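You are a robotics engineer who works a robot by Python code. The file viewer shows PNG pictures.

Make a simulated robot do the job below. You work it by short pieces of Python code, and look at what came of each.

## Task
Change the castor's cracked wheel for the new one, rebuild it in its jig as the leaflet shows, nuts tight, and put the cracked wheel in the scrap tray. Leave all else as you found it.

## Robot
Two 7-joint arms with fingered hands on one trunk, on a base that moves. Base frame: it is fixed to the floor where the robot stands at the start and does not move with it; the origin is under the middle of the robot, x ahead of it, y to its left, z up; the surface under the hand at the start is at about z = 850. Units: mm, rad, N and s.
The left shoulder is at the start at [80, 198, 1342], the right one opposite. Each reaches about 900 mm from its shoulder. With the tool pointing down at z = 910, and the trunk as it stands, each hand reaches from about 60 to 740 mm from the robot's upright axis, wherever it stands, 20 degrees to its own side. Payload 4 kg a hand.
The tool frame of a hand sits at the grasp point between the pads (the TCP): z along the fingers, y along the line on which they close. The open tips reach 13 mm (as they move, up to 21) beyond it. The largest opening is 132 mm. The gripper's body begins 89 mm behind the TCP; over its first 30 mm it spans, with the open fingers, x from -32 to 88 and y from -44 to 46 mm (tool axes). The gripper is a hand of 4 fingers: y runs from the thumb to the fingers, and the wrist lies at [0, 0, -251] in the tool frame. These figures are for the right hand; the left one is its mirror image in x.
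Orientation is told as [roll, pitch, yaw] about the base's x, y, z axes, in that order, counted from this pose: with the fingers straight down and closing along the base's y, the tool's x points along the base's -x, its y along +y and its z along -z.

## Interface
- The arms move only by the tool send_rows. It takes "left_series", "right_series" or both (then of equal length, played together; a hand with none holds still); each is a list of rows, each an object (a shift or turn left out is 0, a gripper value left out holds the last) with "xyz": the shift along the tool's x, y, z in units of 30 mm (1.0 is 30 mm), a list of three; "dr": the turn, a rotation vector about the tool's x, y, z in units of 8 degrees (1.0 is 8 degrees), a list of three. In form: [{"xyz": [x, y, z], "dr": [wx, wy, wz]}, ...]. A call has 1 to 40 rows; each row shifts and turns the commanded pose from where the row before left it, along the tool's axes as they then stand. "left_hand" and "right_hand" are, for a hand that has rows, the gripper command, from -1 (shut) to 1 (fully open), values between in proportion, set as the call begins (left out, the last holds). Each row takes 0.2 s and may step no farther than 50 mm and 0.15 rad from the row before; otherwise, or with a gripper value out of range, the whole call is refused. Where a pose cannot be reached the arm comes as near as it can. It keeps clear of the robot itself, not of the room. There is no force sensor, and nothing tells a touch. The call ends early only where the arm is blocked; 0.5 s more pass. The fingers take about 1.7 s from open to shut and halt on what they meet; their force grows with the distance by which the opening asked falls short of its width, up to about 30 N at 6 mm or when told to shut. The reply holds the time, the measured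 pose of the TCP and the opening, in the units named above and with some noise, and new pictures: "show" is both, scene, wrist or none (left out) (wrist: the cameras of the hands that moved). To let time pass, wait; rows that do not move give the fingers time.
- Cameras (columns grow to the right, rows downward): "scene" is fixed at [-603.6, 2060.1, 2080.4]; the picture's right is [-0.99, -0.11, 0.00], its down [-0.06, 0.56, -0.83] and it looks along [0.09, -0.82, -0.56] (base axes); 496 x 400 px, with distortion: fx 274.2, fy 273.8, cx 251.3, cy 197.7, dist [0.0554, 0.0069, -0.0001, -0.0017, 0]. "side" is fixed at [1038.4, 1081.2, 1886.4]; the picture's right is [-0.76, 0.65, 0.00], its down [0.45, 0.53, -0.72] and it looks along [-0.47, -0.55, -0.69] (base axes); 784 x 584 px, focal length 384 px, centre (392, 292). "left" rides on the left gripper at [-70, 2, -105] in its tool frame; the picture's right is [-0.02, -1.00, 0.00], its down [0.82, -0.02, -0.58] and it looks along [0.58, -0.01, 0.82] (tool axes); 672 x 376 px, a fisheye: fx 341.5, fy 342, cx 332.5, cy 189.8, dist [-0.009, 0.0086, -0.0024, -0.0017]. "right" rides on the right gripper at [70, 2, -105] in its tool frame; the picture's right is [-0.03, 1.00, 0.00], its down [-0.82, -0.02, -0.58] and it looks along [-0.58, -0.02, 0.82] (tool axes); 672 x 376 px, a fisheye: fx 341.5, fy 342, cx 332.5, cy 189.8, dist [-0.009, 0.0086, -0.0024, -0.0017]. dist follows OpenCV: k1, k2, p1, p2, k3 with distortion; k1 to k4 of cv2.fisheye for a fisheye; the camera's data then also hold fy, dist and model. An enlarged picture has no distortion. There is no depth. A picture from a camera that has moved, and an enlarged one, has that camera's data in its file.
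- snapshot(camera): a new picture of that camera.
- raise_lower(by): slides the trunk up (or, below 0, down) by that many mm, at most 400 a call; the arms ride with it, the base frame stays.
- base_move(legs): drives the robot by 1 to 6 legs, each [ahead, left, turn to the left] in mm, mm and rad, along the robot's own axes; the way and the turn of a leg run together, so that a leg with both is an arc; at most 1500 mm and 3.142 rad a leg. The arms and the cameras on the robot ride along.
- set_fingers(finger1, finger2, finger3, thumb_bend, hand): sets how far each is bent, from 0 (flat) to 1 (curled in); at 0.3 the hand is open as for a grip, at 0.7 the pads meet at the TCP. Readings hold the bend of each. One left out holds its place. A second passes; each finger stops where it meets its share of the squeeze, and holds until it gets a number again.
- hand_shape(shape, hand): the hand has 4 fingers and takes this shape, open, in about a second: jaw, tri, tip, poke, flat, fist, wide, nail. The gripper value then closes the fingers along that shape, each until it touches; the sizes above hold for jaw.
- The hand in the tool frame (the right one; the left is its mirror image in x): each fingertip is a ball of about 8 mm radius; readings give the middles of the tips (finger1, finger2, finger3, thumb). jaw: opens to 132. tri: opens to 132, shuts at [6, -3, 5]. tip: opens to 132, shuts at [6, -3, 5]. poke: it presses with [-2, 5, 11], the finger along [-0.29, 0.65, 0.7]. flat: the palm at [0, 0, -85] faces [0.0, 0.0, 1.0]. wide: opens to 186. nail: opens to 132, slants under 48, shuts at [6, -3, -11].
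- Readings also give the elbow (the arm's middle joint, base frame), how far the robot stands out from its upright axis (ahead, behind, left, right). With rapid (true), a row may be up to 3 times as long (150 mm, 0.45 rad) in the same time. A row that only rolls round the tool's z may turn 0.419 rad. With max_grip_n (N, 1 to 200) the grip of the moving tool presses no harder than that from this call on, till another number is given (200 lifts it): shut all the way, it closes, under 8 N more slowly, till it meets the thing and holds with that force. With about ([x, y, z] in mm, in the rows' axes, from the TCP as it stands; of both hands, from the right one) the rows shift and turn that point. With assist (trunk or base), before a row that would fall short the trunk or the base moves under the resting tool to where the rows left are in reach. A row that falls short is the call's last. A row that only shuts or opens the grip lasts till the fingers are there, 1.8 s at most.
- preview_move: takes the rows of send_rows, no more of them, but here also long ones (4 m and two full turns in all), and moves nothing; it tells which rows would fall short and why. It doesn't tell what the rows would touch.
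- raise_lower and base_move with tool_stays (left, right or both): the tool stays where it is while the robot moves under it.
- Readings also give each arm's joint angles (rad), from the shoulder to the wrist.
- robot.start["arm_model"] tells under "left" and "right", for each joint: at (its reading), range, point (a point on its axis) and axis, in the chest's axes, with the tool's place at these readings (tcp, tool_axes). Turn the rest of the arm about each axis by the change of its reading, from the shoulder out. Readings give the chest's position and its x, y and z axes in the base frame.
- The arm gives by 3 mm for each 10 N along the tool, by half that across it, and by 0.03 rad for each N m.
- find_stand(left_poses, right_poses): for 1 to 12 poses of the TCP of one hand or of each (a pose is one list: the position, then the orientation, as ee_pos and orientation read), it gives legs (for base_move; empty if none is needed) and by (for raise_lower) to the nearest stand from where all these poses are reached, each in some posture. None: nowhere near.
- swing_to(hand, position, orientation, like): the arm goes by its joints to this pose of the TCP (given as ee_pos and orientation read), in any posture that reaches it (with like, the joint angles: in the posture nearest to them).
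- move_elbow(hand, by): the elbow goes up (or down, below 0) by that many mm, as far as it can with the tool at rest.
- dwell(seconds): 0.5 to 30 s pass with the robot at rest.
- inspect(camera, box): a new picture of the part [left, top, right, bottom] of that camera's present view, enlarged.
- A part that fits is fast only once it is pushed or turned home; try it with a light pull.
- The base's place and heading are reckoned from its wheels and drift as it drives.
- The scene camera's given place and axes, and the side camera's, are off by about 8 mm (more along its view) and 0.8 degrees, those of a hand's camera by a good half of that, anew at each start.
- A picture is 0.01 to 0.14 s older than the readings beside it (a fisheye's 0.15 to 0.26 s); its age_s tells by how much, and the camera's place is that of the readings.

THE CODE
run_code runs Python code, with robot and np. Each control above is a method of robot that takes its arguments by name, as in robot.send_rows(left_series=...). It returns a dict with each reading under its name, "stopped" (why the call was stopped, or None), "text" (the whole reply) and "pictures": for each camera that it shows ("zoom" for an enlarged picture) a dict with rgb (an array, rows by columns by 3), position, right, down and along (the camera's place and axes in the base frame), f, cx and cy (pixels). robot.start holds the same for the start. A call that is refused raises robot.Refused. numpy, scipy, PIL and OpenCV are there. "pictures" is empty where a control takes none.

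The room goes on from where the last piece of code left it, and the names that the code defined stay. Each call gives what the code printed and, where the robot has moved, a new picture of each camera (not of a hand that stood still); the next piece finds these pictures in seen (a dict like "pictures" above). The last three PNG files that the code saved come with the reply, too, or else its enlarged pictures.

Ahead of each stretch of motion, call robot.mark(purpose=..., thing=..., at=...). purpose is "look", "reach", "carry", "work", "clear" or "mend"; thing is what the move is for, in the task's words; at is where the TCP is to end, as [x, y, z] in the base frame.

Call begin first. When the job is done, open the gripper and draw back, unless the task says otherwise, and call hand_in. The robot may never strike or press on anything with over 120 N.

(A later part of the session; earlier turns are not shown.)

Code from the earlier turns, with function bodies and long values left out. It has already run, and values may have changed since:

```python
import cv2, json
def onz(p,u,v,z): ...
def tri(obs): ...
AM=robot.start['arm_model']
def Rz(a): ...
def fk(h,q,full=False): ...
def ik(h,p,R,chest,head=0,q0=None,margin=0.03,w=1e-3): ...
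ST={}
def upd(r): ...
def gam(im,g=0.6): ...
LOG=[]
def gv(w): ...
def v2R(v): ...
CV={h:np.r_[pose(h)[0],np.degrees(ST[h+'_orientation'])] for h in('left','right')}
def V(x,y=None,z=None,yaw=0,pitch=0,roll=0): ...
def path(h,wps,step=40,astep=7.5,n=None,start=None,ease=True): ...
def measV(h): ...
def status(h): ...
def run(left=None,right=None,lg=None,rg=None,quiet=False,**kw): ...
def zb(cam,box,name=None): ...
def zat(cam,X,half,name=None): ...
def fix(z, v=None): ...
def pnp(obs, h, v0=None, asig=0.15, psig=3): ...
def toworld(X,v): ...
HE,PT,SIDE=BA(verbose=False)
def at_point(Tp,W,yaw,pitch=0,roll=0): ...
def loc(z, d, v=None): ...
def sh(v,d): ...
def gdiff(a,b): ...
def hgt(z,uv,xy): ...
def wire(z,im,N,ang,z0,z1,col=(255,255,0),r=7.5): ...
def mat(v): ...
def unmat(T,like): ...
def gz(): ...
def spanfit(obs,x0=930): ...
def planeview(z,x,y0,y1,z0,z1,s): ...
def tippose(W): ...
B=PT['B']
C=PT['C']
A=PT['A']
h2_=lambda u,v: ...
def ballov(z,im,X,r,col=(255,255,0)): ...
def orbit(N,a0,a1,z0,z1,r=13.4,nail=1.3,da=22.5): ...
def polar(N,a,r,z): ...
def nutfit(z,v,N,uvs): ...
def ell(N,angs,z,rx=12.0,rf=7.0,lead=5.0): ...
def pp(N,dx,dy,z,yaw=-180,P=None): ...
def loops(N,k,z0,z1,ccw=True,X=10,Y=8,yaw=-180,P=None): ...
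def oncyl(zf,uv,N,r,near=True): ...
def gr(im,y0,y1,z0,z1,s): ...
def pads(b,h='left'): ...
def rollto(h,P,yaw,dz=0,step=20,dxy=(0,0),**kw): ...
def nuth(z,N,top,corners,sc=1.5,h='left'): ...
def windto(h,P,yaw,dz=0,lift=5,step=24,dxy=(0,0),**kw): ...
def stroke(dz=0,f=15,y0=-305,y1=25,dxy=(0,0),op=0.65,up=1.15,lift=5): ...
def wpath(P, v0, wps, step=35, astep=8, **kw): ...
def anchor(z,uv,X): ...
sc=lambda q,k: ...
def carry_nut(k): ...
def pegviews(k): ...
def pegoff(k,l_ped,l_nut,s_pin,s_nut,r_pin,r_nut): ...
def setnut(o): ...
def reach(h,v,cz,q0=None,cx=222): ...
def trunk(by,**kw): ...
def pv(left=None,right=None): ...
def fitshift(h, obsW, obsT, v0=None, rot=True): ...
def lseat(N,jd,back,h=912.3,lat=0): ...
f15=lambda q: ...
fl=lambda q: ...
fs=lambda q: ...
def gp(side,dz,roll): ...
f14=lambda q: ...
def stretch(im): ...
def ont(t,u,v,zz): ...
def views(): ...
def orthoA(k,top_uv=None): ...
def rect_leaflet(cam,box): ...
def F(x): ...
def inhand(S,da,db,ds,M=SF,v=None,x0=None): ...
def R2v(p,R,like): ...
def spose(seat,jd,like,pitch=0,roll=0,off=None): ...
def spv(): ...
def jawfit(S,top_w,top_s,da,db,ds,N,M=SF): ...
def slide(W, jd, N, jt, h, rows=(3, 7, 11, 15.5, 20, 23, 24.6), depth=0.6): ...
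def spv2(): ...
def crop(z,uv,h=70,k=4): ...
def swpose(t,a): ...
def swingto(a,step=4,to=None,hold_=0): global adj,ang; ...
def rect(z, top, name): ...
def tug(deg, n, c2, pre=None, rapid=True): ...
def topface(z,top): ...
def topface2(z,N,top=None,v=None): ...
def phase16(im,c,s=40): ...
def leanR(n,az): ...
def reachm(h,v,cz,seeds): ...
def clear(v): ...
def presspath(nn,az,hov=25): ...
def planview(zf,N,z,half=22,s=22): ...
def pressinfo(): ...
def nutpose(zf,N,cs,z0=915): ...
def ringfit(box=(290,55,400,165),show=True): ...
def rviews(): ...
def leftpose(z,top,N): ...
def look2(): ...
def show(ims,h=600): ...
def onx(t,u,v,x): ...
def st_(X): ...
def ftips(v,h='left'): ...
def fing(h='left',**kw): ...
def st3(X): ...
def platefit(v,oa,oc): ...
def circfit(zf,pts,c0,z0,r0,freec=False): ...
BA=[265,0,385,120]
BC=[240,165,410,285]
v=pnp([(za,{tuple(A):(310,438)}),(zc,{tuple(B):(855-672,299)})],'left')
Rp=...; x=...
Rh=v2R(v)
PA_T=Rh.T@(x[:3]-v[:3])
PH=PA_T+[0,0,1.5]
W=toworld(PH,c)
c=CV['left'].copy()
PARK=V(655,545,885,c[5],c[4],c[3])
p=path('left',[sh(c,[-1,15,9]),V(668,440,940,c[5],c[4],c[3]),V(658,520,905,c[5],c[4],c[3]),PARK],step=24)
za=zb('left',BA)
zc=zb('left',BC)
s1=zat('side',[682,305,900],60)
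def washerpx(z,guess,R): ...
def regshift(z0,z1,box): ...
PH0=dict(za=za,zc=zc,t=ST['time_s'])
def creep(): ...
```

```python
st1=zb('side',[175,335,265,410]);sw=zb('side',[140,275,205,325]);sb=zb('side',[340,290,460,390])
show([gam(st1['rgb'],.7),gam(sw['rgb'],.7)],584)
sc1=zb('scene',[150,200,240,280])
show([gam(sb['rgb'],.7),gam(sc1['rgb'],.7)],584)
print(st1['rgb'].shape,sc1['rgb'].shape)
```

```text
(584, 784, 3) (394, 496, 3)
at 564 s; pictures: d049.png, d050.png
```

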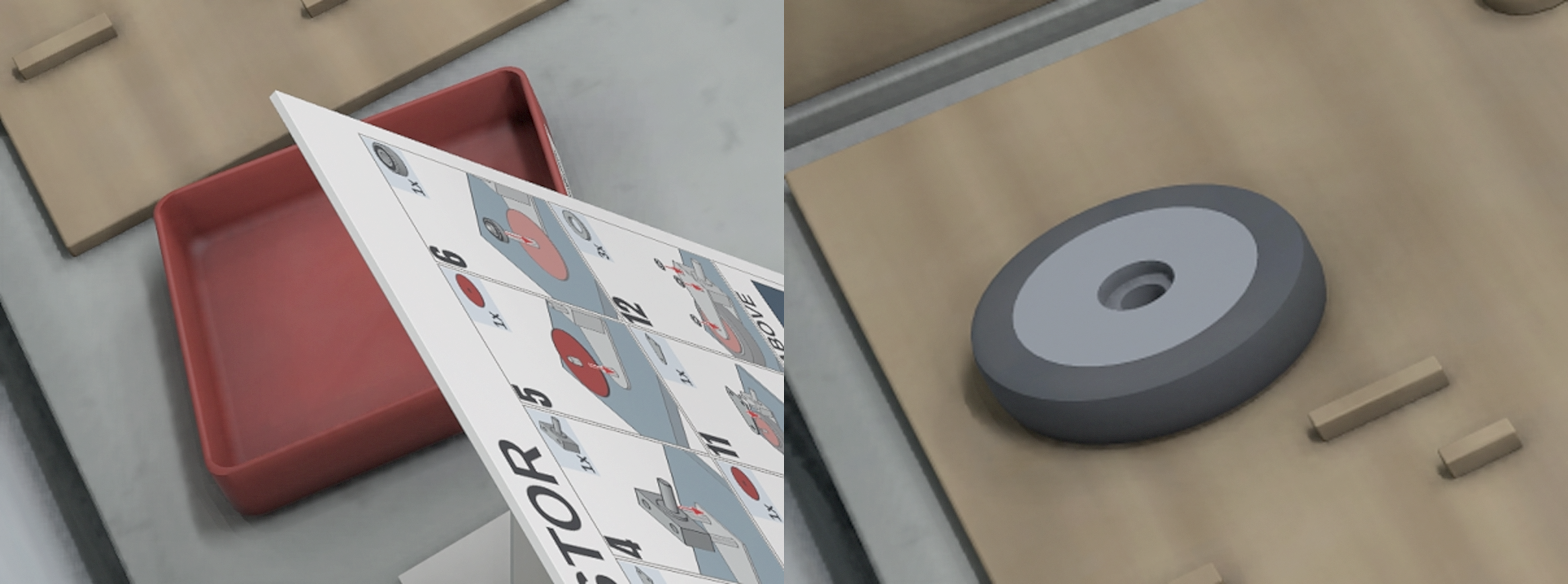

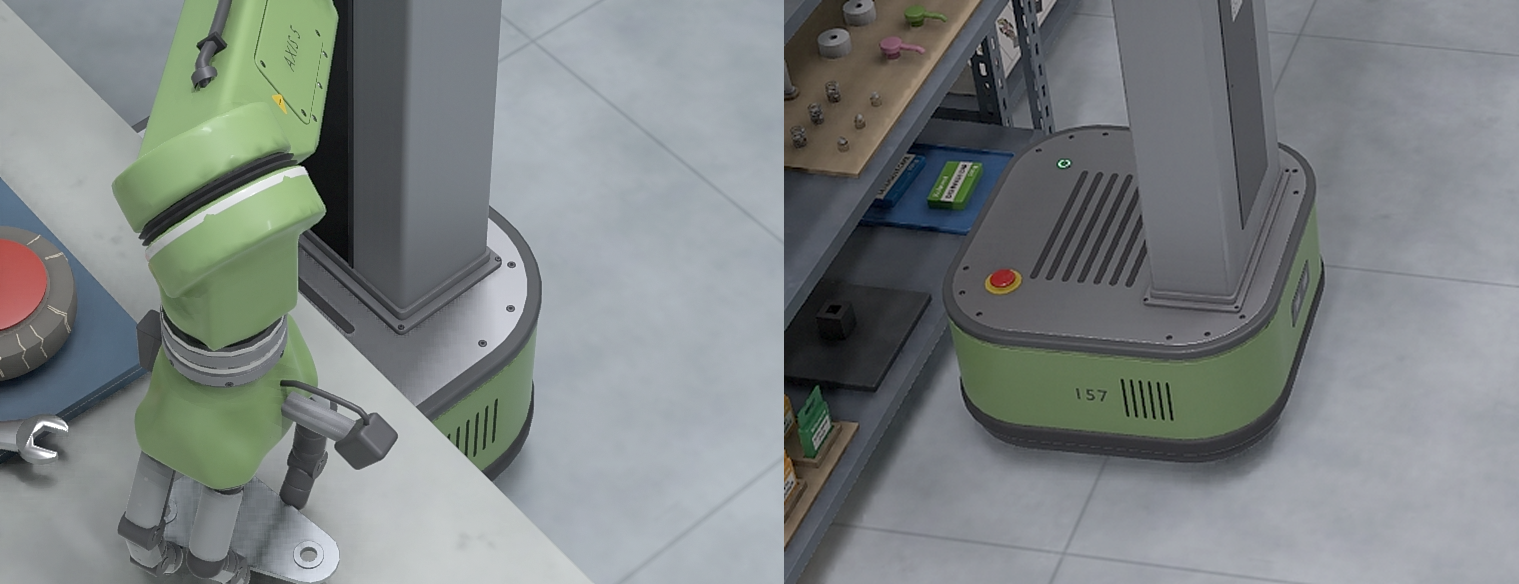

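```python
tf=fix(st1)
b0=onz(tf,250,516,851);print('tray bottom corner',b0.round(1))
for zr in (880,886,892):
    print(zr,[onz(tf,*q,zr).round(0)[:2] for q in [(208,476),(152,200),(522,64)]])
print('leaflet corner ray',[onz(tf,275,93,z).round(0) for z in (1000,1100,1150,1200)])
wf=fix(sw);print('new wheel top',[onz(wf,1135-784,285,z).round(1) for z in (884,886,888)])
def lean_pose(P,az,lean,flip=False):
    # right hand: camera up (on the side away from the wrist's lean) ; fingers point toward az
    return V(P[0],P[1],P[2],az+180,lean) if not flip else V(P[0],P[1],P[2],az,-lean)
def reach2(h,v,cz,cy=0,q0=None):
    best=None
    for q in ([ST[h+'_joint angles'],[-0.5,0.8,0.5,0.6,2.1,2.3,0],[-0.5,1.2,0,0.4,2.5,1.5,2],[-0.5,1.2,0,0.4,2.5,1.5,-2]] if q0 is None else [q0]):
        qq,e=ik(h,v[:3],v2R(v),np.array([222,cy+2,cz]),q0=q)
        if best is None or e<best[0]-.3: best=(round(e,1),qq.round(2))
    return best
print(v2R(lean_pose([0,0,0],0,30)).round(2))
for cy in (0,80,130):
  for cz in (1320,1220,1150):
    out=[]
    for nm,P in [('A',(666,339,893)),('tray',(965,140,880)),('new',(1005,-238,877))]:
        az=np.degrees(np.arctan2(P[1]-(cy-198),P[0]-300))
        for lean in (0,10,20,25,30,35,40,50,60):
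            e,q=reach2('right',lean_pose(P,az,lean),cz,cy,q0=[-np.radians(az),1.0,0.3,0.5,2.3,2.0,-1])
            if e<1.5: break
        out.append((nm,lean,e))
    print(cy,cz,out)
```

```text
tray bottom corner [1077.6  246.8  851. ]
880 [array([1082.,  243.]), array([1051.,  100.]), array([905., 132.])]
886 [array([1082.,  248.]), array([1051.,  106.]), array([906., 138.])]
892 [array([1082.,  253.]), array([1051.,  112.]), array([907., 144.])]
leaflet corner ray [array([ 997.,  198., 1000.]), array([1002.,  298., 1100.]), array([1004.,  348., 1150.]), array([1007.,  398., 1200.])]
new wheel top [array([1006.8, -225.3,  884. ]), array([1006.8, -222.7,  886. ]), array([1006.9, -220.1,  888. ])]
[[ 0.87 -0.    0.5 ]
 [-0.   -1.   -0.  ]
 [ 0.5   0.   -0.87]]
0 1320 [('A', 10, np.float64(0.0)), ('tray', 60, np.float64(9.7)), ('new', 25, np.float64(0.0))]
0 1220 [('A', 10, np.float64(0.0)), ('tray', 30, np.float64(0.0)), ('new', 20, np.float64(0.0))]
0 1150 [('A', 10, np.float64(0.0)), ('tray', 25, np.float64(0.0)), ('new', 20, np.float64(0.0))]
80 1320 [('A', 0, np.float64(0.0)), ('tray', 25, np.float64(0.0)), ('new', 25, np.float64(1.2))]
80 1220 [('A', 0, np.float64(0.0)), ('tray', 20, np.float64(0.0)), ('new', 20, np.float64(0.0))]
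80 1150 [('A', 0, np.float64(0.0)), ('tray', 20, np.float64(0.0)), ('new', 20, np.float64(0.0))]
130 1320 [('A', 0, np.float64(0.0)), ('tray', 20, np.float64(0.0)), ('new', 60, np.float64(10.1))]
130 1220 [('A', 0, np.float64(0.0)), ('tray', 20, np.float64(0.0)), ('new', 25, np.float64(0.0))]
130 1150 [('A', 0, np.float64(0.0)), ('tray', 20, np.float64(0.0)), ('new', 20, np.float64(0.0))]
at 564 s; pictures: none, as the robot has not moved
```

```python
sp=robot.snapshot(camera='side')['pictures']['side'];sp['cam']='side';spf=fix(sp)
print('bench corners',onz(spf,463,421,851).round(0),'leaflet bottom',onz(spf,355,480,851).round(0))
for cy in (90,110):
  for cz in (1320,1270,1240,1210):
    out=[]
    for nm,P in [('tray',(985,187,880)),('new',(1007,-223,879))]:
        az=np.degrees(np.arctan2(P[1]-(cy-198),P[0]-300))
        for lean in (16,18,20,22,24,26,28,30,33,36,40):
            e,q=reach2('right',lean_pose(P,az,lean),cz,cy,q0=[-np.radians(az),1.0,0.3,0.5,2.3,2.0,-1])
            if e<.5: break
        out.append((nm,lean,float(e),q.tolist()))
    e,q=reach2('left',sh(PARK,[0,cy,0]),cz,cy,q0=ST['left_joint angles'])
    print(cy,cz,out,'left',e,q)
for az in (108,95):
    print(reach2('right',lean_pose((666,339,915),az,60),1320,100))
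```

```text
bench corners [530. 806. 851.] leaflet bottom [865. 732. 851.]
90 1320 [('tray', 40, 10.4, [-0.42, 0.96, -0.21, 0.76, 2.83, 0.96, -1.78]), ('new', 26, 0.0, [0.16, 1.1, -0.1, 0.42, 2.83, 1.14, -1.88])] left 0.0 [ 0.78  0.23  0.71  0.91  0.89 -2.36 -2.73]
90 1270 [('tray', 30, 0.0, [-0.4, 1.17, -0.1, 0.43, 2.83, 1.14, -1.89]), ('new', 22, 0.0, [0.16, 1.15, -0.02, 0.38, 2.76, 1.34, -1.95])] left 0.0 [ 0.78  0.21  0.88  0.85  1.02 -2.53 -2.6 ]
90 1240 [('tray', 28, 0.0, [-0.4, 1.19, -0.03, 0.39, 2.8, 1.25, -1.92]), ('new', 20, 0.0, [0.16, 1.22, -0.03, 0.36, 2.73, 1.43, -1.98])] left 0.0 [ 0.78  0.2   1.01  0.76  1.08 -2.61 -2.54]
90 1210 [('tray', 26, 0.0, [-0.4, 1.28, -0.06, 0.36, 2.77, 1.33, -1.95]), ('new', 18, 0.0, [0.16, 1.4, -0.18, 0.33, 2.72, 1.47, -2.0])] left 0.0 [ 0.78  0.2   1.14  0.65  1.13 -2.67 -2.49]
110 1320 [('tray', 40, 8.1, [-0.39, 0.92, -0.21, 0.84, 2.83, 1.0, -1.8]), ('new', 28, 0.0, [0.19, 1.04, -0.07, 0.49, 2.83, 1.14, -1.88])] left 0.0 [ 0.78  0.23  0.71  0.91  0.89 -2.36 -2.73]
110 1270 [('tray', 28, 0.0, [-0.38, 1.13, -0.03, 0.4, 2.81, 1.2, -1.9]), ('new', 22, 0.0, [0.19, 1.3, -0.19, 0.33, 2.79, 1.25, -1.92])] left 0.0 [ 0.78  0.21  0.88  0.85  1.02 -2.53 -2.6 ]
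110 1240 [('tray', 26, 0.0, [-0.38, 1.18, -0.01, 0.39, 2.78, 1.31, -1.94]), ('new', 22, 0.0, [0.19, 1.13, 0.06, 0.41, 2.73, 1.44, -1.99])] left 0.0 [ 0.78  0.2   1.01  0.76  1.08 -2.61 -2.54]
110 1210 [('tray', 24, 0.0, [-0.38, 1.27, -0.04, 0.36, 2.75, 1.39, -1.97]), ('new', 20, 0.0, [0.19, 1.23, 0.03, 0.37, 2.7, 1.51, -2.01])] left 0.0 [ 0.78  0.2   1.14  0.65  1.13 -2.67 -2.49]
(np.float64(147.2), array([-0.54,  0.65, -0.21,  1.65,  2.83,  2.55,  2.62]))
(np.float64(147.3), array([-0.73,  0.48, -0.21,  1.94,  2.83,  2.08, -2.97]))
at 564 s; pictures: none, as the robot has not moved
```

```python
rng=np.random.default_rng(0)
def reachN(h,v,cz,cy=0,n=14):
    rg=np.array(AM[h]['range']);sol=[]
    for i in range(n):
        q=rg[:,0]+rng.random(7)*(rg[:,1]-rg[:,0]);q[0]=-0.6 if h=='right' else .3
        qq,e=ik(h,v[:3],v2R(v),np.array([222,cy+2,cz]),q0=q);sol.append((round(float(e),1),qq.round(2).tolist()))
    sol.sort();return sol[:2]
for cz in (1320,1230):
  for az in (0,20,50,80,108):
    print(cz,az,reachN('right',lean_pose((666,339,915),az,58),cz,100,8)[0])
```

```text
1320 0 (0.0, [-1.23, -0.01, 0.98, 0.6, -0.54, -1.52, -2.87])
1320 20 (0.0, [-1.14, -0.35, 1.22, 0.71, 2.0, 1.1, -0.79])
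1320 50 (0.0, [-0.87, -0.55, 1.27, 0.88, 0.18, -0.69, 1.74])
1320 80 (0.0, [-0.6, -0.13, 0.64, 1.24, -2.73, 1.26, -2.85])
1320 108 (0.0, [-0.49, 0.16, 0.86, 0.51, 1.52, -1.67, 0.57])
1230 0 (0.0, [-1.23, -0.1, 1.45, 0.3, 1.71, 1.58, -0.72])
1230 20 (0.0, [-1.14, -0.47, 1.63, 0.54, 2.03, 1.19, -0.92])
1230 50 (0.0, [-0.87, -0.69, 1.63, 0.81, 0.23, -0.85, 1.79])
1230 80 (0.0, [-0.6, -0.33, 1.21, 0.99, 1.11, -1.36, 1.11])
1230 108 (0.0, [-0.49, 0.08, 1.3, 0.24, 1.54, -1.74, 0.68])
at 564 s; pictures: none, as the robot has not moved
```

```python
def basemove(legs,**kw):
    b0=np.array(ST['robot x, y, heading']);m0={h:measV(h) for h in CV}
    r=upd(robot.base_move(legs=legs,**kw));LOG.append(r['text']);b1=np.array(ST['robot x, y, heading'])
    for h in CV:
        if kw.get('tool_stays') in (h,'both'): continue
        d=b1[2]-b0[2];CV[h][:3]=np.r_[b1[:2],0]+Rz(d)@(CV[h][:3]-np.r_[b0[:2],0]);CV[h][5]+=np.degrees(d)
    print(ST['time_s'],r['stopped'],b0,b1);[print(status(h)) for h in CV]
robot.mark(purpose='reach',thing='upper guard',at=[666,339,930])
basemove([[0,100,0]])
a,c_=creep()
```

```text
565.6 None [216.1  -0.5  -0. ] [222.3  97.3  -0. ]
l cmd [ 660.7  643.2  885.     0.     0.7 -252.5] err [-8.65  1.06 -0.7   0.06  0.11  0.38] camerr [-8.7   1.66 -0.95  0.09 -0.    0.48] w 40.8 q [0.785, 0.187, 0.744, 0.937, 0.913, -2.388, -2.707] chestz 1320.7
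r cmd [ 706.5 -201.7  990.    -0.     0.    60.1] err [-12.9    4.72   2.9   -0.06  -0.17  -0.07] camerr [-11.98   5.98   3.55  -0.13  -0.04  -0.2 ] w 0.0 q [0.258, -0.316, 1.508, 0.869, 1.864, 2.848, -1.016] chestz 1320.7
t 6.8 A [-0.01  0.12  1.  ] B [-0.08  0.17  0.96] C [0.08 0.14 0.98] [[-18.2, 29.4, 6.2], [17.7, 37.8, 6.1], [17.8, -35.2, 5.7], [-17.4, -26.9, 5.6]]
at 566 s; pictures: scene, right, left, side, 1997_zoom.png, 1999_zoom.png
```

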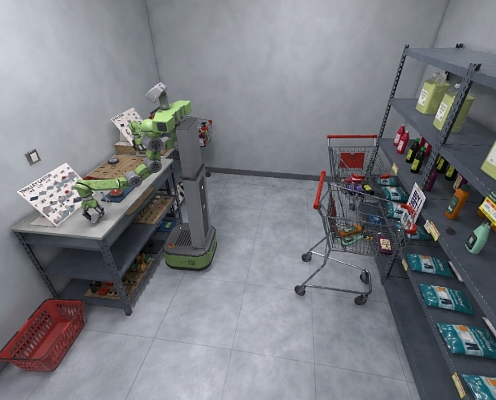

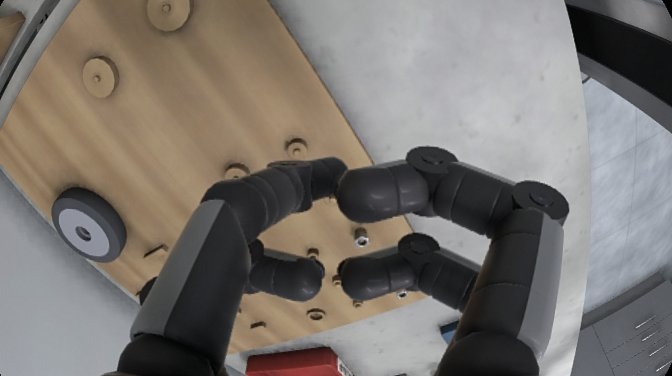

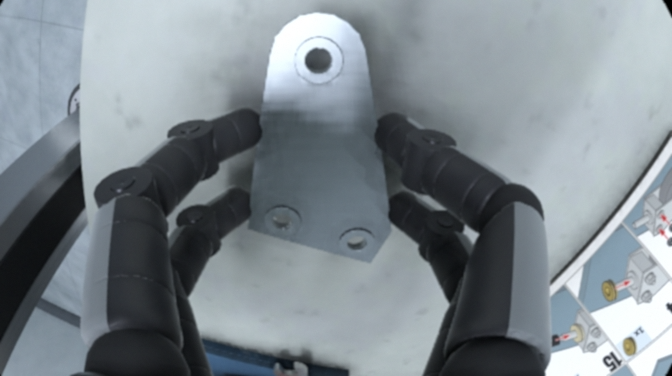

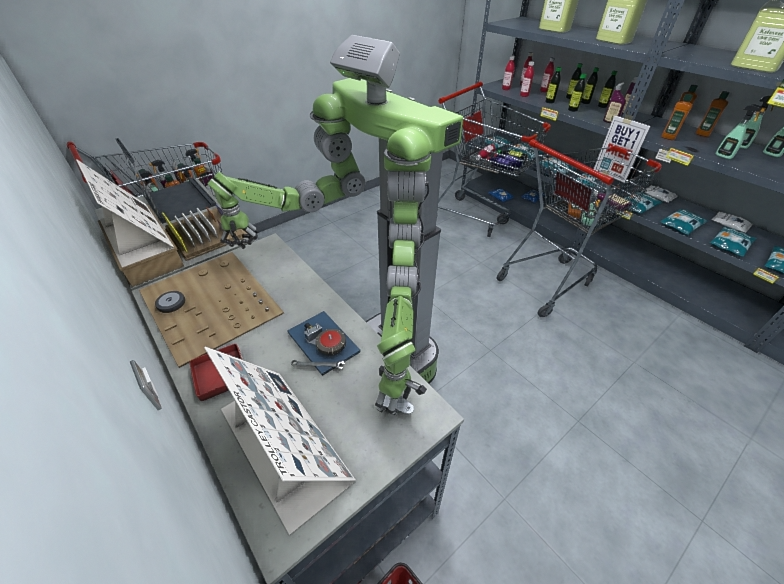

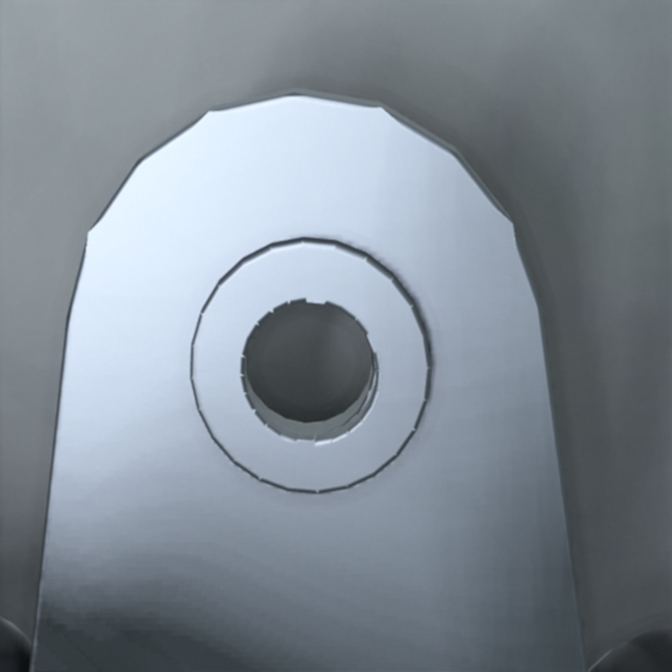

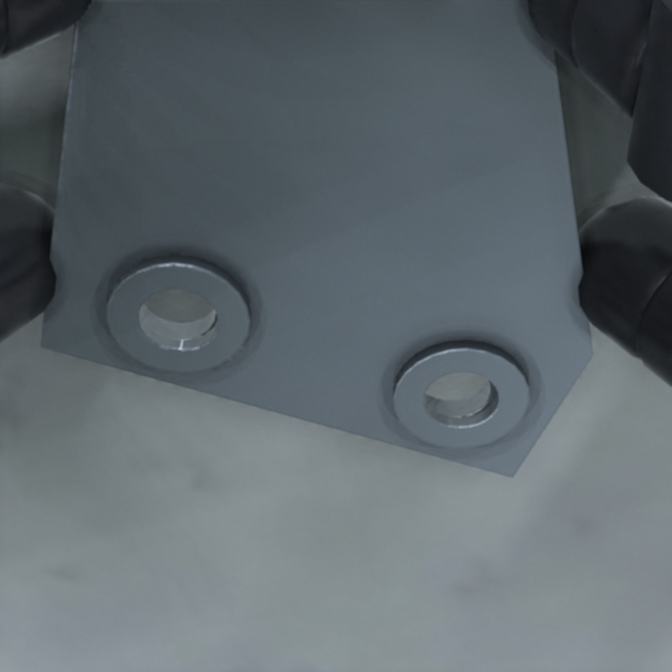

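```python
for h in CV: CV[h][:3]+=[-4.8,4.3,0]
trunk(-80,tool_stays='left')
PG=np.array([-18.,0,5])
def lp(W,az,lean,P=PG): return at_point(P,W,az+180,lean)
cy=101
q=[-0.6,-0.33,1.21,0.99,1.11,-1.36,1.11]
for nm,v_ in [('A',lp([666,339,907],80,58)),('mid',lp([740,50,960],60,58)),('ped',lp([757,-322,873],20,58)),('ped2',lp([850,-322,873],0,58)),('Avert',lp([666,339,905],80,0,np.zeros(3))),('bear',lp([805,-178,866],0,0,np.zeros(3))),('bear2',lp([747,-113,866],0,0,np.zeros(3))),('wheelA',lp([666,339,888],80,24,np.zeros(3))),('tray',lp([985,187,880],25,27,np.zeros(3))),('new',lp([1007,-223,879],-10,22,np.zeros(3)))]:
    e,q=reach2('right',v_,1240,cy,q0=q);print(nm,e,q)
```

```text
568.2 l cmd [ 655.9  647.5  885.     0.     0.7 -252.5] err [-4.05 -6.94  1.3   0.   -0.    0.44] camerr [-2.69 -6.26  2.79  0.08 -0.13  0.36] w 40.8 q [0.785, 0.187, 0.836, 0.932, 1.049, -2.567, -2.569] chestz 1281.6
568.2 r cmd [ 701.7 -197.4  910.    -0.     0.    60.1] err [-9.2  -2.18 27.2   0.   -0.23 -0.07] camerr [-6.78 -1.71 26.48  0.01 -0.23 -0.24] w 0.0 q [0.258, -0.298, 1.405, 0.953, 1.869, 2.843, -1.011] chestz 1281.6
moved -39.100000000000136 None
A 0.0 [-0.61 -0.32  1.2   0.98  1.1  -1.35  1.11]
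mid 0.0 [ 0.1  -0.63  1.43  1.2   1.45 -1.79  1.15]
ped 0.0 [ 0.85 -0.34  1.17  0.96  1.43 -1.65  0.88]
ped2 0.0 [ 0.58 -0.27  1.11  0.94  0.91 -1.12  1.16]
Avert 0.0 [-0.87  0.6   0.98  0.17  0.76 -2.17  1.8 ]
bear 0.0 [ 0.16  0.22  1.3   0.21  0.75 -2.15  2.16]
bear2 0.0 [ 0.04 -0.17  1.63  0.31  0.79 -2.22  2.32]
wheelA 0.0 [-0.76  0.05  1.31  0.49  0.81 -1.81  1.53]
tray 0.0 [-0.38  1.17  0.06  0.29  0.37 -1.24  1.85]
new 0.0 [ 0.18  1.1   0.2   0.25  0.39 -1.38  1.96]
at 568 s; pictures: scene, right, side
```

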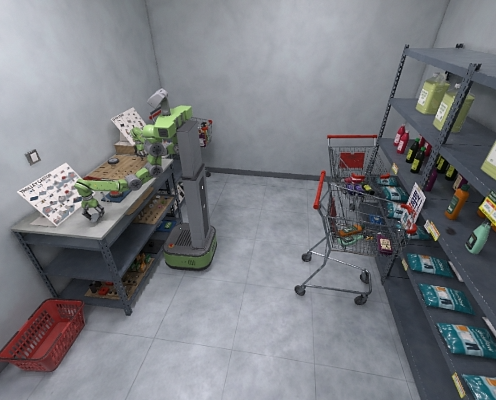

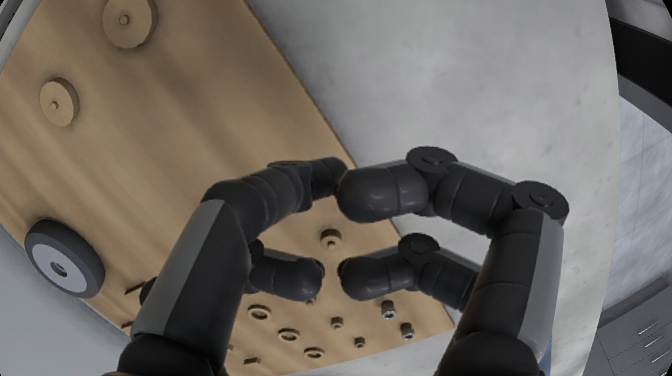

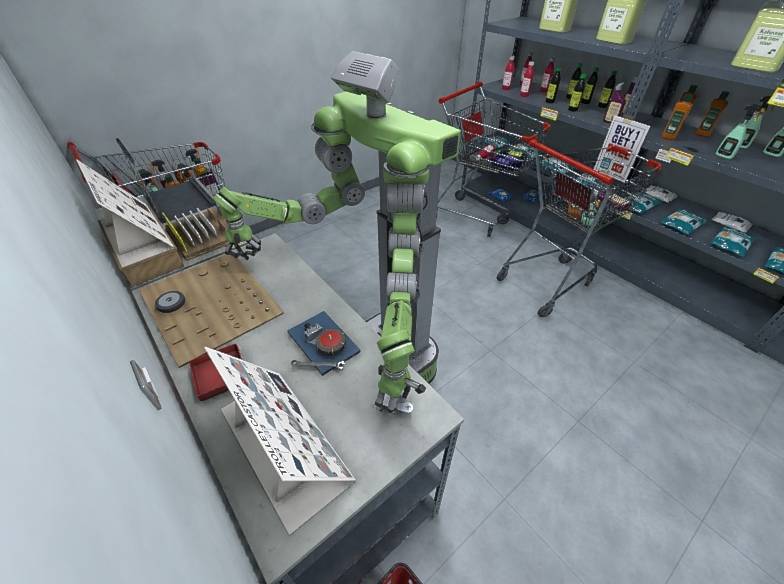

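```python
print([l for l in LOG[-1].split('\n') if l.split(':')[0] not in ST],ST['trunk travel left (down, up)'])
vt=lp([725,60,1000],65,52)
e,q1=reach2('right',vt,1282,cy,q0=[0.1,-0.63,1.43,1.2,1.45,-1.79,1.15]);print(e,q1,vt.round(1))
q0=np.array(ST['right_joint angles'])
for t in np.linspace(0,1,9):
    a_,B_=fk('right',q0+(q1-q0)*t);print((a_+[222,cy+2,1282]).round(0),B_[:,2].round(2))
```

```text
[] [-690.0, 150.0]
0.0 [ 0.05 -0.61  1.49  1.15  1.44 -1.93  1.22] [ 728.    66.5 1017.3    0.    52.   245. ]
[ 691. -197.  940.] [ 0.01  0.01 -1.  ]
[ 706. -317.  973.] [ 0.09 -0.52 -0.85]
[ 754. -385. 1067.] [ 0.29 -0.84 -0.46]
[ 815. -372. 1181.] [ 0.56 -0.83  0.  ]
[ 867. -280. 1267.] [ 0.79 -0.5   0.36]
[ 887. -141. 1289.] [0.89 0.01 0.45]
[ 866.   -7. 1236.] [0.83 0.5  0.25]
[ 806.   71. 1130.] [ 0.62  0.77 -0.16]
[ 727.   66. 1013.] [ 0.33  0.71 -0.62]
at 568 s; pictures: none, as the robot has not moved
```

```python
def swing(h,v_,like=None):
    kw={} if like is None else dict(like=[float(x) for x in like])
    o=np.radians(v_[3:]);o[2]=(o[2]+np.pi)%(2*np.pi)-np.pi
    r=upd(robot.swing_to(hand=h,position=[float(x) for x in v_[:3]],orientation=[float(x) for x in o],**kw));LOG.append(r['text']);CV[h]=np.array(v_,float)
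    print(ST['time_s'],r['stopped'],[l for l in r['text'].split('\n') if l.split(':')[0] not in ST]);print(status(h))
robot.mark(purpose='reach',thing='upper guard',at=[666,339,930])
try: swing('right',vt,q1)
except robot.Refused as e: print('refused',e)
```

```text
573.9 None []
r cmd [ 728.    66.5 1017.3    0.    52.   245. ] err [ 0.68  0.93 -0.76  0.23  0.08  0.35] camerr [ 0.48  1.46 -0.54  0.11  0.04  0.25] w 0.0 q [0.045, -0.717, 1.676, 1.021, 1.414, -1.866, 1.145] chestz 1278.5
at 574 s; pictures: scene, right, side
```

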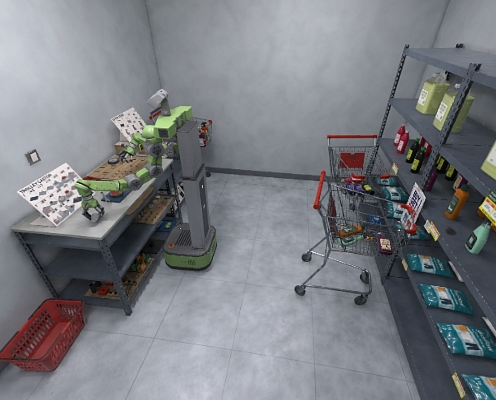

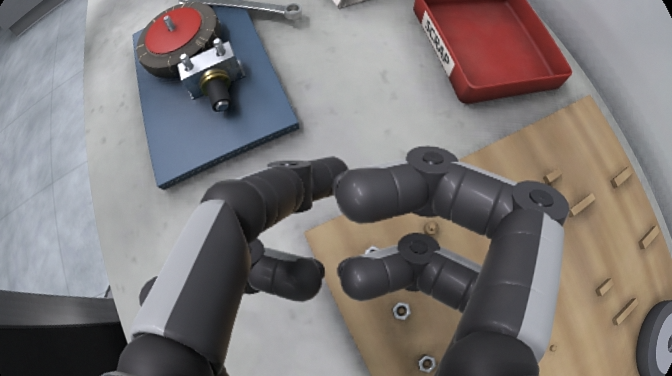

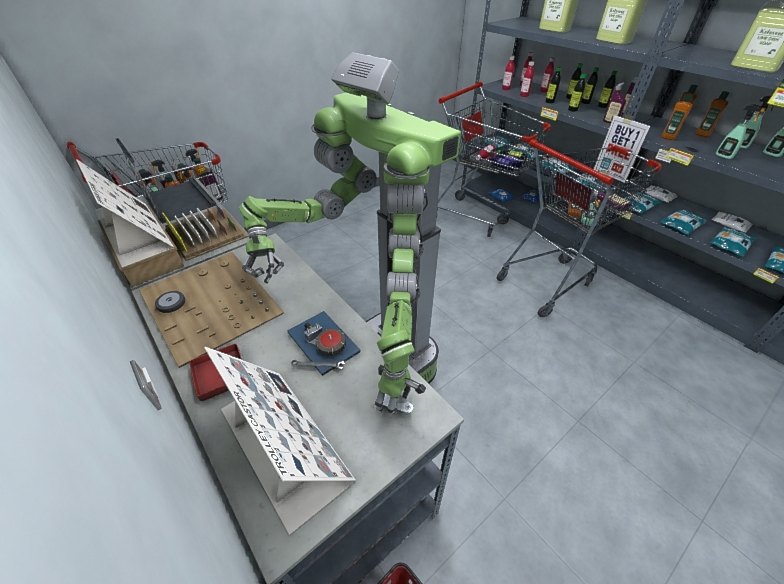

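```python
ztr=zb('right',[400,0,590,120]);zj=zb('right',[125,0,265,120])
show([gam(ztr['rgb'],.7),gam(zj['rgb'],.7)],672)
GAZ=82
hov=lp([666.5,339.5,930],GAZ,58)-np.array([0.7,1.2,-.5,0,0,.3])
robot.mark(purpose='reach',thing='upper guard',at=list(hov[:3]))
r=upd(robot.hand_shape(shape='jaw',hand='right'))
p=path('right',[lp([680,250,972],GAZ-4,57),hov],step=35);print(pv(right=p))
run(right=p+[p[-1]]*2,rg=gv(82),max_grip_n=10)
z1=zb('right',[210,60,450,330]);s1=zat('side',[675,320,915],70)
show([gam(z1['rgb'],.7),gam(s1['rgb'],.7)],672);print(ST['right_fingertips'])
```

```text
every row is in reach
True
578.0 r cmd [666.5 343.5 948.4   0.   58.  261.7] err [ 0.06 -0.25 -0.51 -0.4  -0.02 -0.19] camerr [ 0.51 -0.85 -1.05 -0.51 -0.05 -0.18] w 81.7 q [-0.599, -0.361, 1.323, 0.827, 1.143, -1.312, 1.004] chestz 1274.7
[[18.3, 48.9, 4.8], [-17.8, 49.3, 4.9], [-18.2, -48.6, 4.7], [17.9, -49.1, 5.0]]
at 578 s; pictures: scene, right, side, d051.png, d052.png
```

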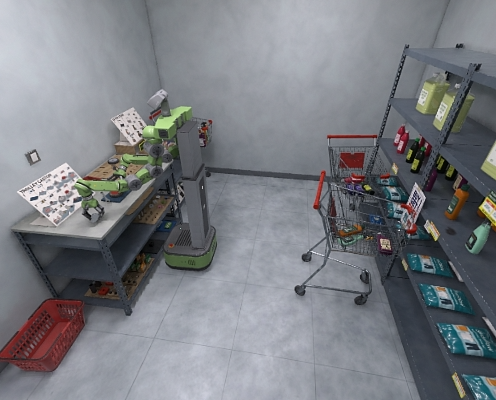

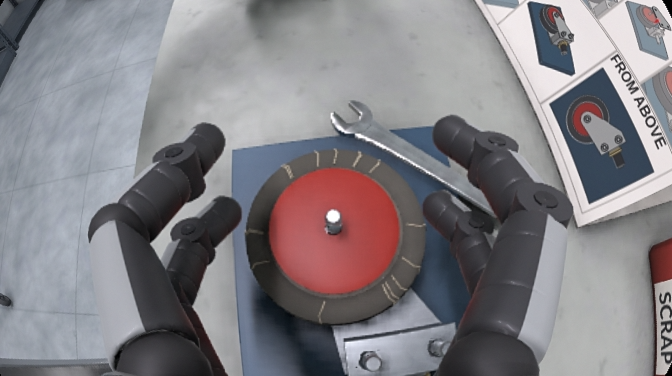

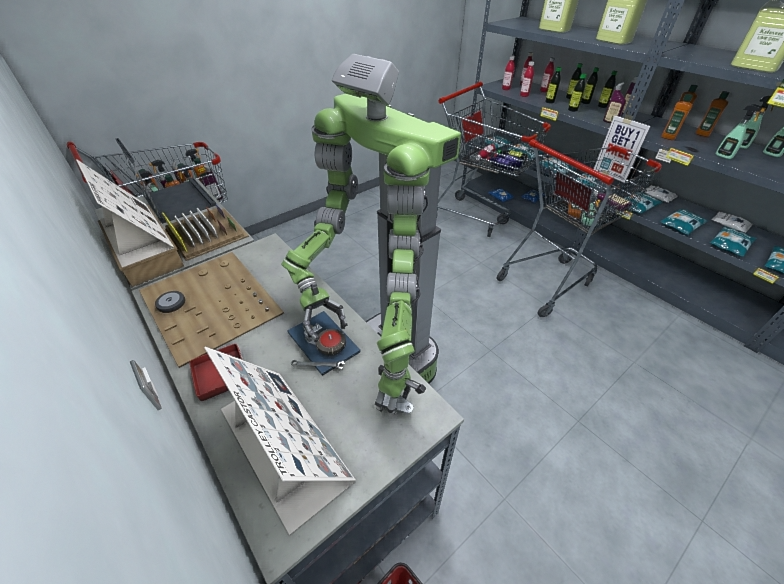

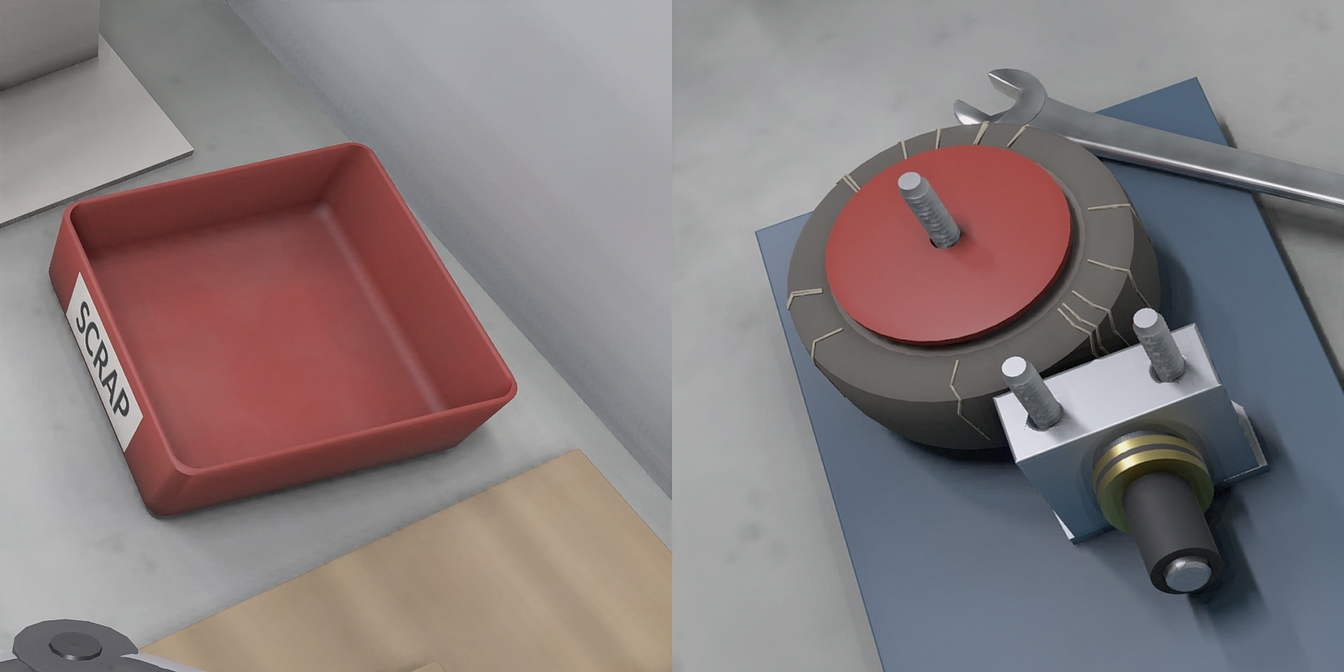

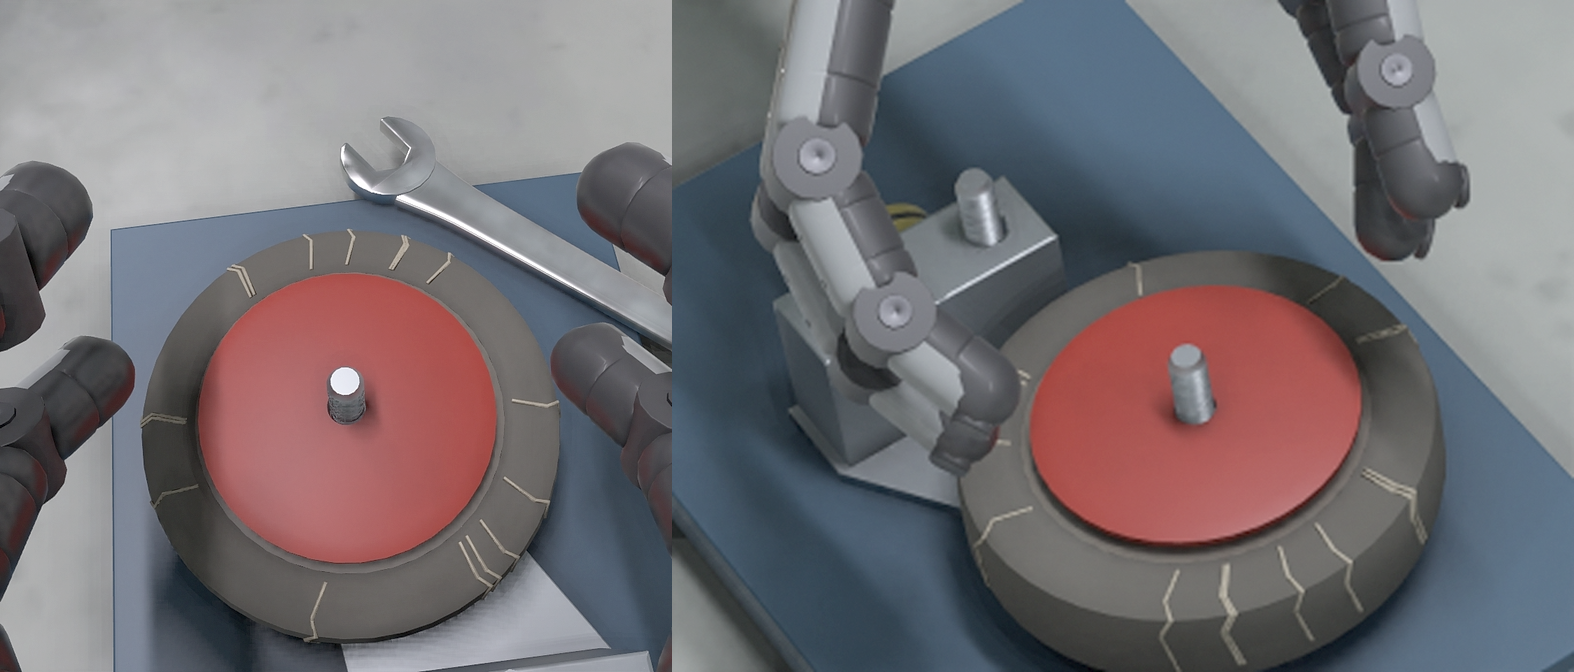

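```python
zB=zb('right',[340,322,456,376]);zA=zb('right',[308,192,358,242]);zJ=zb('right',[212,130,262,180])
show([gam(zA['rgb'],.8),gam(zB['rgb'],.8),gam(zJ['rgb'],.8)],560);print(zB['rgb'].shape,PT.keys())
```

```text
(672, 672, 3) dict_keys(['A', 'B', 'C', 'E', 'G', 'br1', 'br2', 'br3', 'j1', 'j2', 'j3', 'p1', 'p2', 'p3', 'p4', 'p5', 'p6', 'p7', 'pl1', 'pl2', 'pl3', 'ring', 't13', 'tipA', 'tipB'])
at 578 s; pictures: d053.png
```

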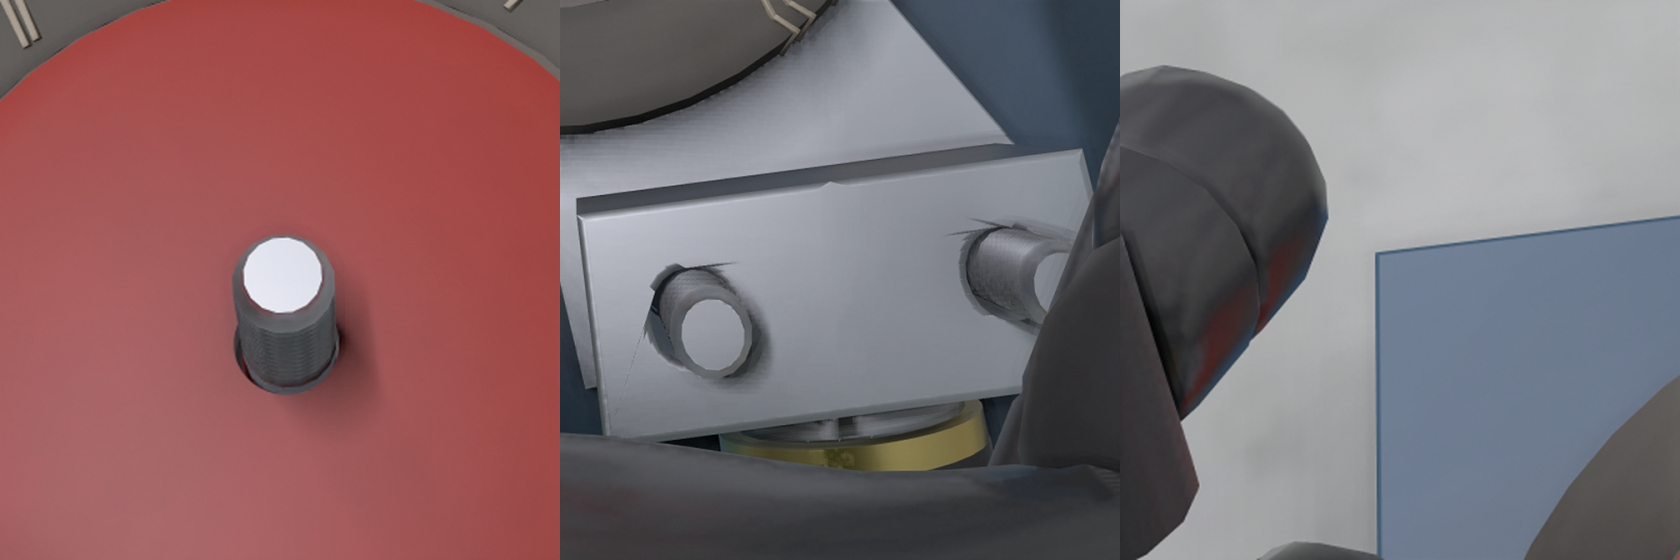

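```python
k_=672/560
print({k:PT[k] for k in ('j1','j2','j3')})
J2=(604.5,416,865.9)
v=pnp([(zA,{tuple(A):(282*k_,274*k_)}),(zB,{tuple(B):((713-560)*k_,334*k_)}),(zJ,{J2:((1376-1120)*k_,253*k_)})],'right')
print('lower balls',[toworld(t,v).round(1) for t in ST['right_fingertips'][1:3]])
zjf=loc(zj,{tuple(A):(910-672,182),tuple(B):(1014-672,367),tuple(C):(1145-672,317),J2:(755-672,232)})
z1f=fix(z1,v)
for nm,q1_,q2 in [('in',(513,401),(416,207)),('sh',(558,404),(458,205)),('in2',(504,479),(416,262)),('sh2',(548,502),(458,270)),('in3',(325,584),(286,361)),('sh3',(316,637),(285,400)),('inL',(197,487),(170,330))]:
    X,e=tri([(z1f,*q1_),(zjf,*q2)]);print(nm,X.round(1),'r',np.linalg.norm((X-A)[:2]).round(1),np.round(e,2))
def circ3(zf,pts,z):
    P=np.array([onz(zf,*q,z) for q in pts])[:,:2];s=np.linalg.lstsq(np.c_[2*P,np.ones(len(P))],(P**2).sum(1),rcond=None)[0];return s[:2].round(2),np.sqrt(s[2]+s[:2]@s[:2]).round(2)
for z in (902.5,903.4,904.3):
    print(z,circ3(z1f,[(199,420),(497,415),(348,273),(348,564),(243,312),(455,515),(242,520)],z),circ3(zjf,[(153,260),(400,220),(300,145),(255,341),(190,183),(356,297)],z))
TRAY=[onz(fix(ztr,None),*q,886).round(0) for q in [(62,205),(368,139),(522,393),(181,479)]];print(TRAY)
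```

```text
{'j1': array([596.12, 186.68, 865.86]), 'j2': array([604.4 , 416.95, 866.39]), 'j3': array([752.88, 413.55, 865.84])}
pnp [666.32 344.35 946.36  -0.53  57.83 261.61] d [-0.22  0.81 -2.06 -0.53 -0.17 -0.09] res 0.135
lower balls [array([714.3, 332.3, 928.4]), array([617.3, 345.4, 928.7])]
 loc right [0.1 2.1 1.8] [-0.21 -0.06  0.27] res 0.33
in [704.5 335.  899.2] r 38.3 [0.23 0.23]
sh [715.4 333.3 896.5] r 49.3 [0.29 0.29]
in2 [698.3 318.  898.1] r 38.4 [0.02 0.02]
sh2 [707.5 311.9 896.2] r 49.5 [0.34 0.34]
in3 [655.8 302.2 898.5] r 38.7 [0.03 0.03]
sh3 [651.8 292.1 896.7] r 49.6 [0.46 0.46]
inL [630.3 327.  898.3] r 38.3 [0.1 0.1]
902.5 (array([666.21, 338.84]), np.float64(33.7)) (array([666.2 , 338.81]), np.float64(33.77))
903.4 (array([666.19, 338.58]), np.float64(33.52)) (array([666.38, 337.68]), np.float64(33.64))
904.3 (array([666.17, 338.33]), np.float64(33.34)) (array([666.56, 336.55]), np.float64(33.52))
[array([934., 274., 886.]), array([1079.,  245.,  886.]), array([1049.,  103.,  886.]), array([904., 131., 886.])]
at 578 s; pictures: none, as the robot has not moved
```

```python
mid=np.mean([toworld(t,v) for t in ST['right_fingertips'][1:3]],axis=0)
d=np.array([666.2,338.8,905.4])-mid;c=CV['right'].copy();tg=sh(c,d);tg[3]+=0.0
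robot.mark(purpose='reach',thing='upper guard',at=list(tg[:3]))
run(right=[sh(c,d*f) for f in (.25,.6,.88,1,1)],max_grip_n=8)
fing('right',finger2=0.56,finger3=0.56)
z0=zb('right',[210,110,460,360]);s1=zat('side',[668,335,905],55)
show([gam(z0['rgb'],.7),gam(s1['rgb'],.7)],672)
```

```text
579.0 r cmd [666.9 343.5 925.3   0.   58.  261.7] err [ 0.98 -0.2  -0.85 -0.52 -0.07 -0.13] camerr [ 0.04 -1.6  -1.79 -0.42 -0.04 -0.13] w 81.7 q [-0.599, -0.353, 1.279, 0.792, 1.15, -1.253, 0.927] chestz 1278.6
  580.0 right [[18.3, 48.9, 4.8], [-18.5, 45.8, 6.1], [-18.0, -43.6, 5.6], [17.9, -49.1, 5.0]] err [ 0.6  0.5 -0.8 -0.4 -0.1 -0. ]
at 580 s; pictures: scene, right, side, d054.png
```

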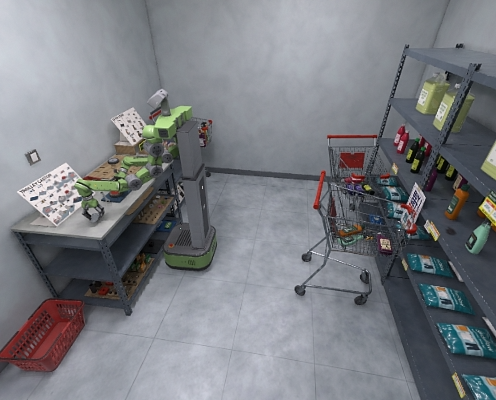

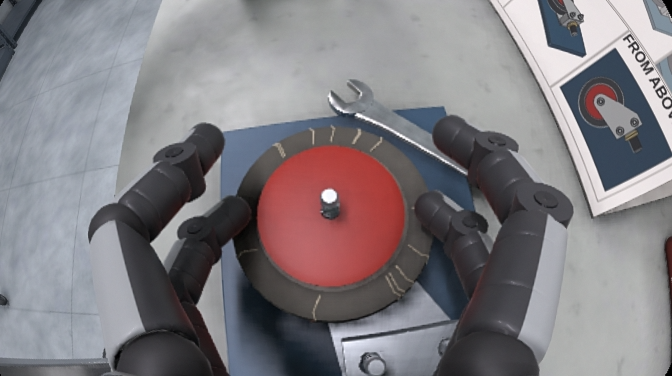

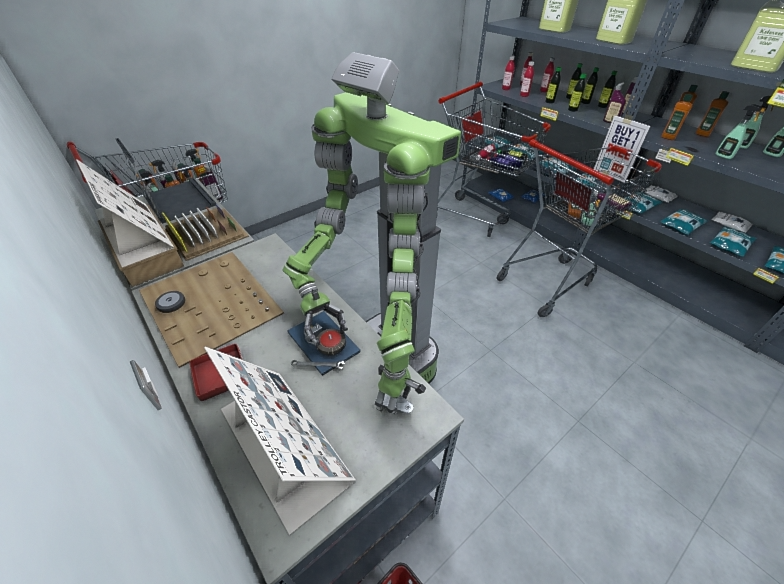

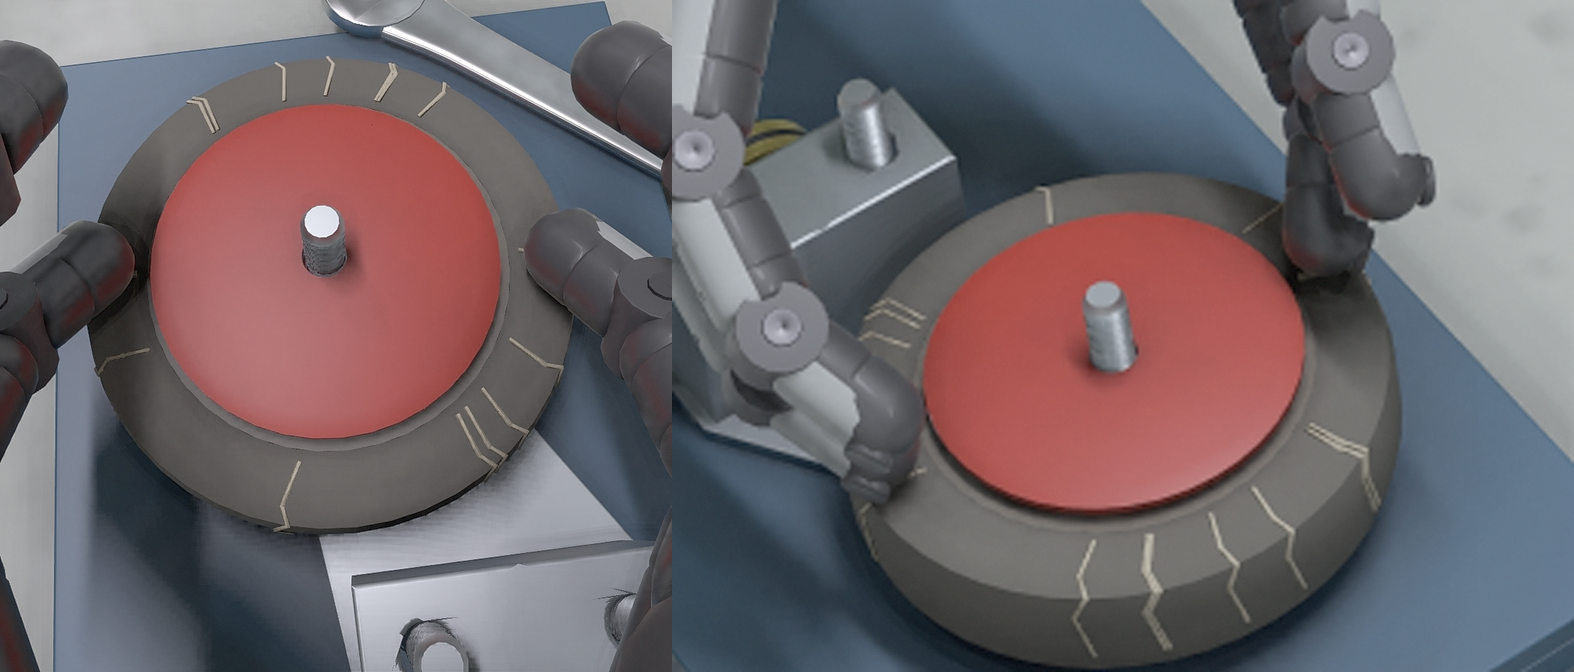

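```python
c=CV['right'].copy();run(right=[sh(c,[0,0,1.1])]*2,max_grip_n=9,quiet=True)
print(ST['right_fingertips'])
fing('right',finger2=0.55,finger3=0.55)
z0=zb('right',[210,110,460,360]);s1=zat('side',[668,335,905],55)
show([gam(z0['rgb'],.7),gam(s1['rgb'],.7)],672)
```

```text
[[18.3, 48.9, 4.8], [-18.2, 39.8, 6.1], [-18.3, -39.0, 5.1], [17.9, -49.1, 5.0]]
  581.8 right [[18.3, 48.9, 4.8], [-17.9, 33.5, 6.5], [-18.3, -33.4, 6.7], [17.9, -49.1, 5.0]] err [ 0.4 -0.2  0.1 -0.4  0.  -0.2]
at 582 s; pictures: scene, side, d055.png
```

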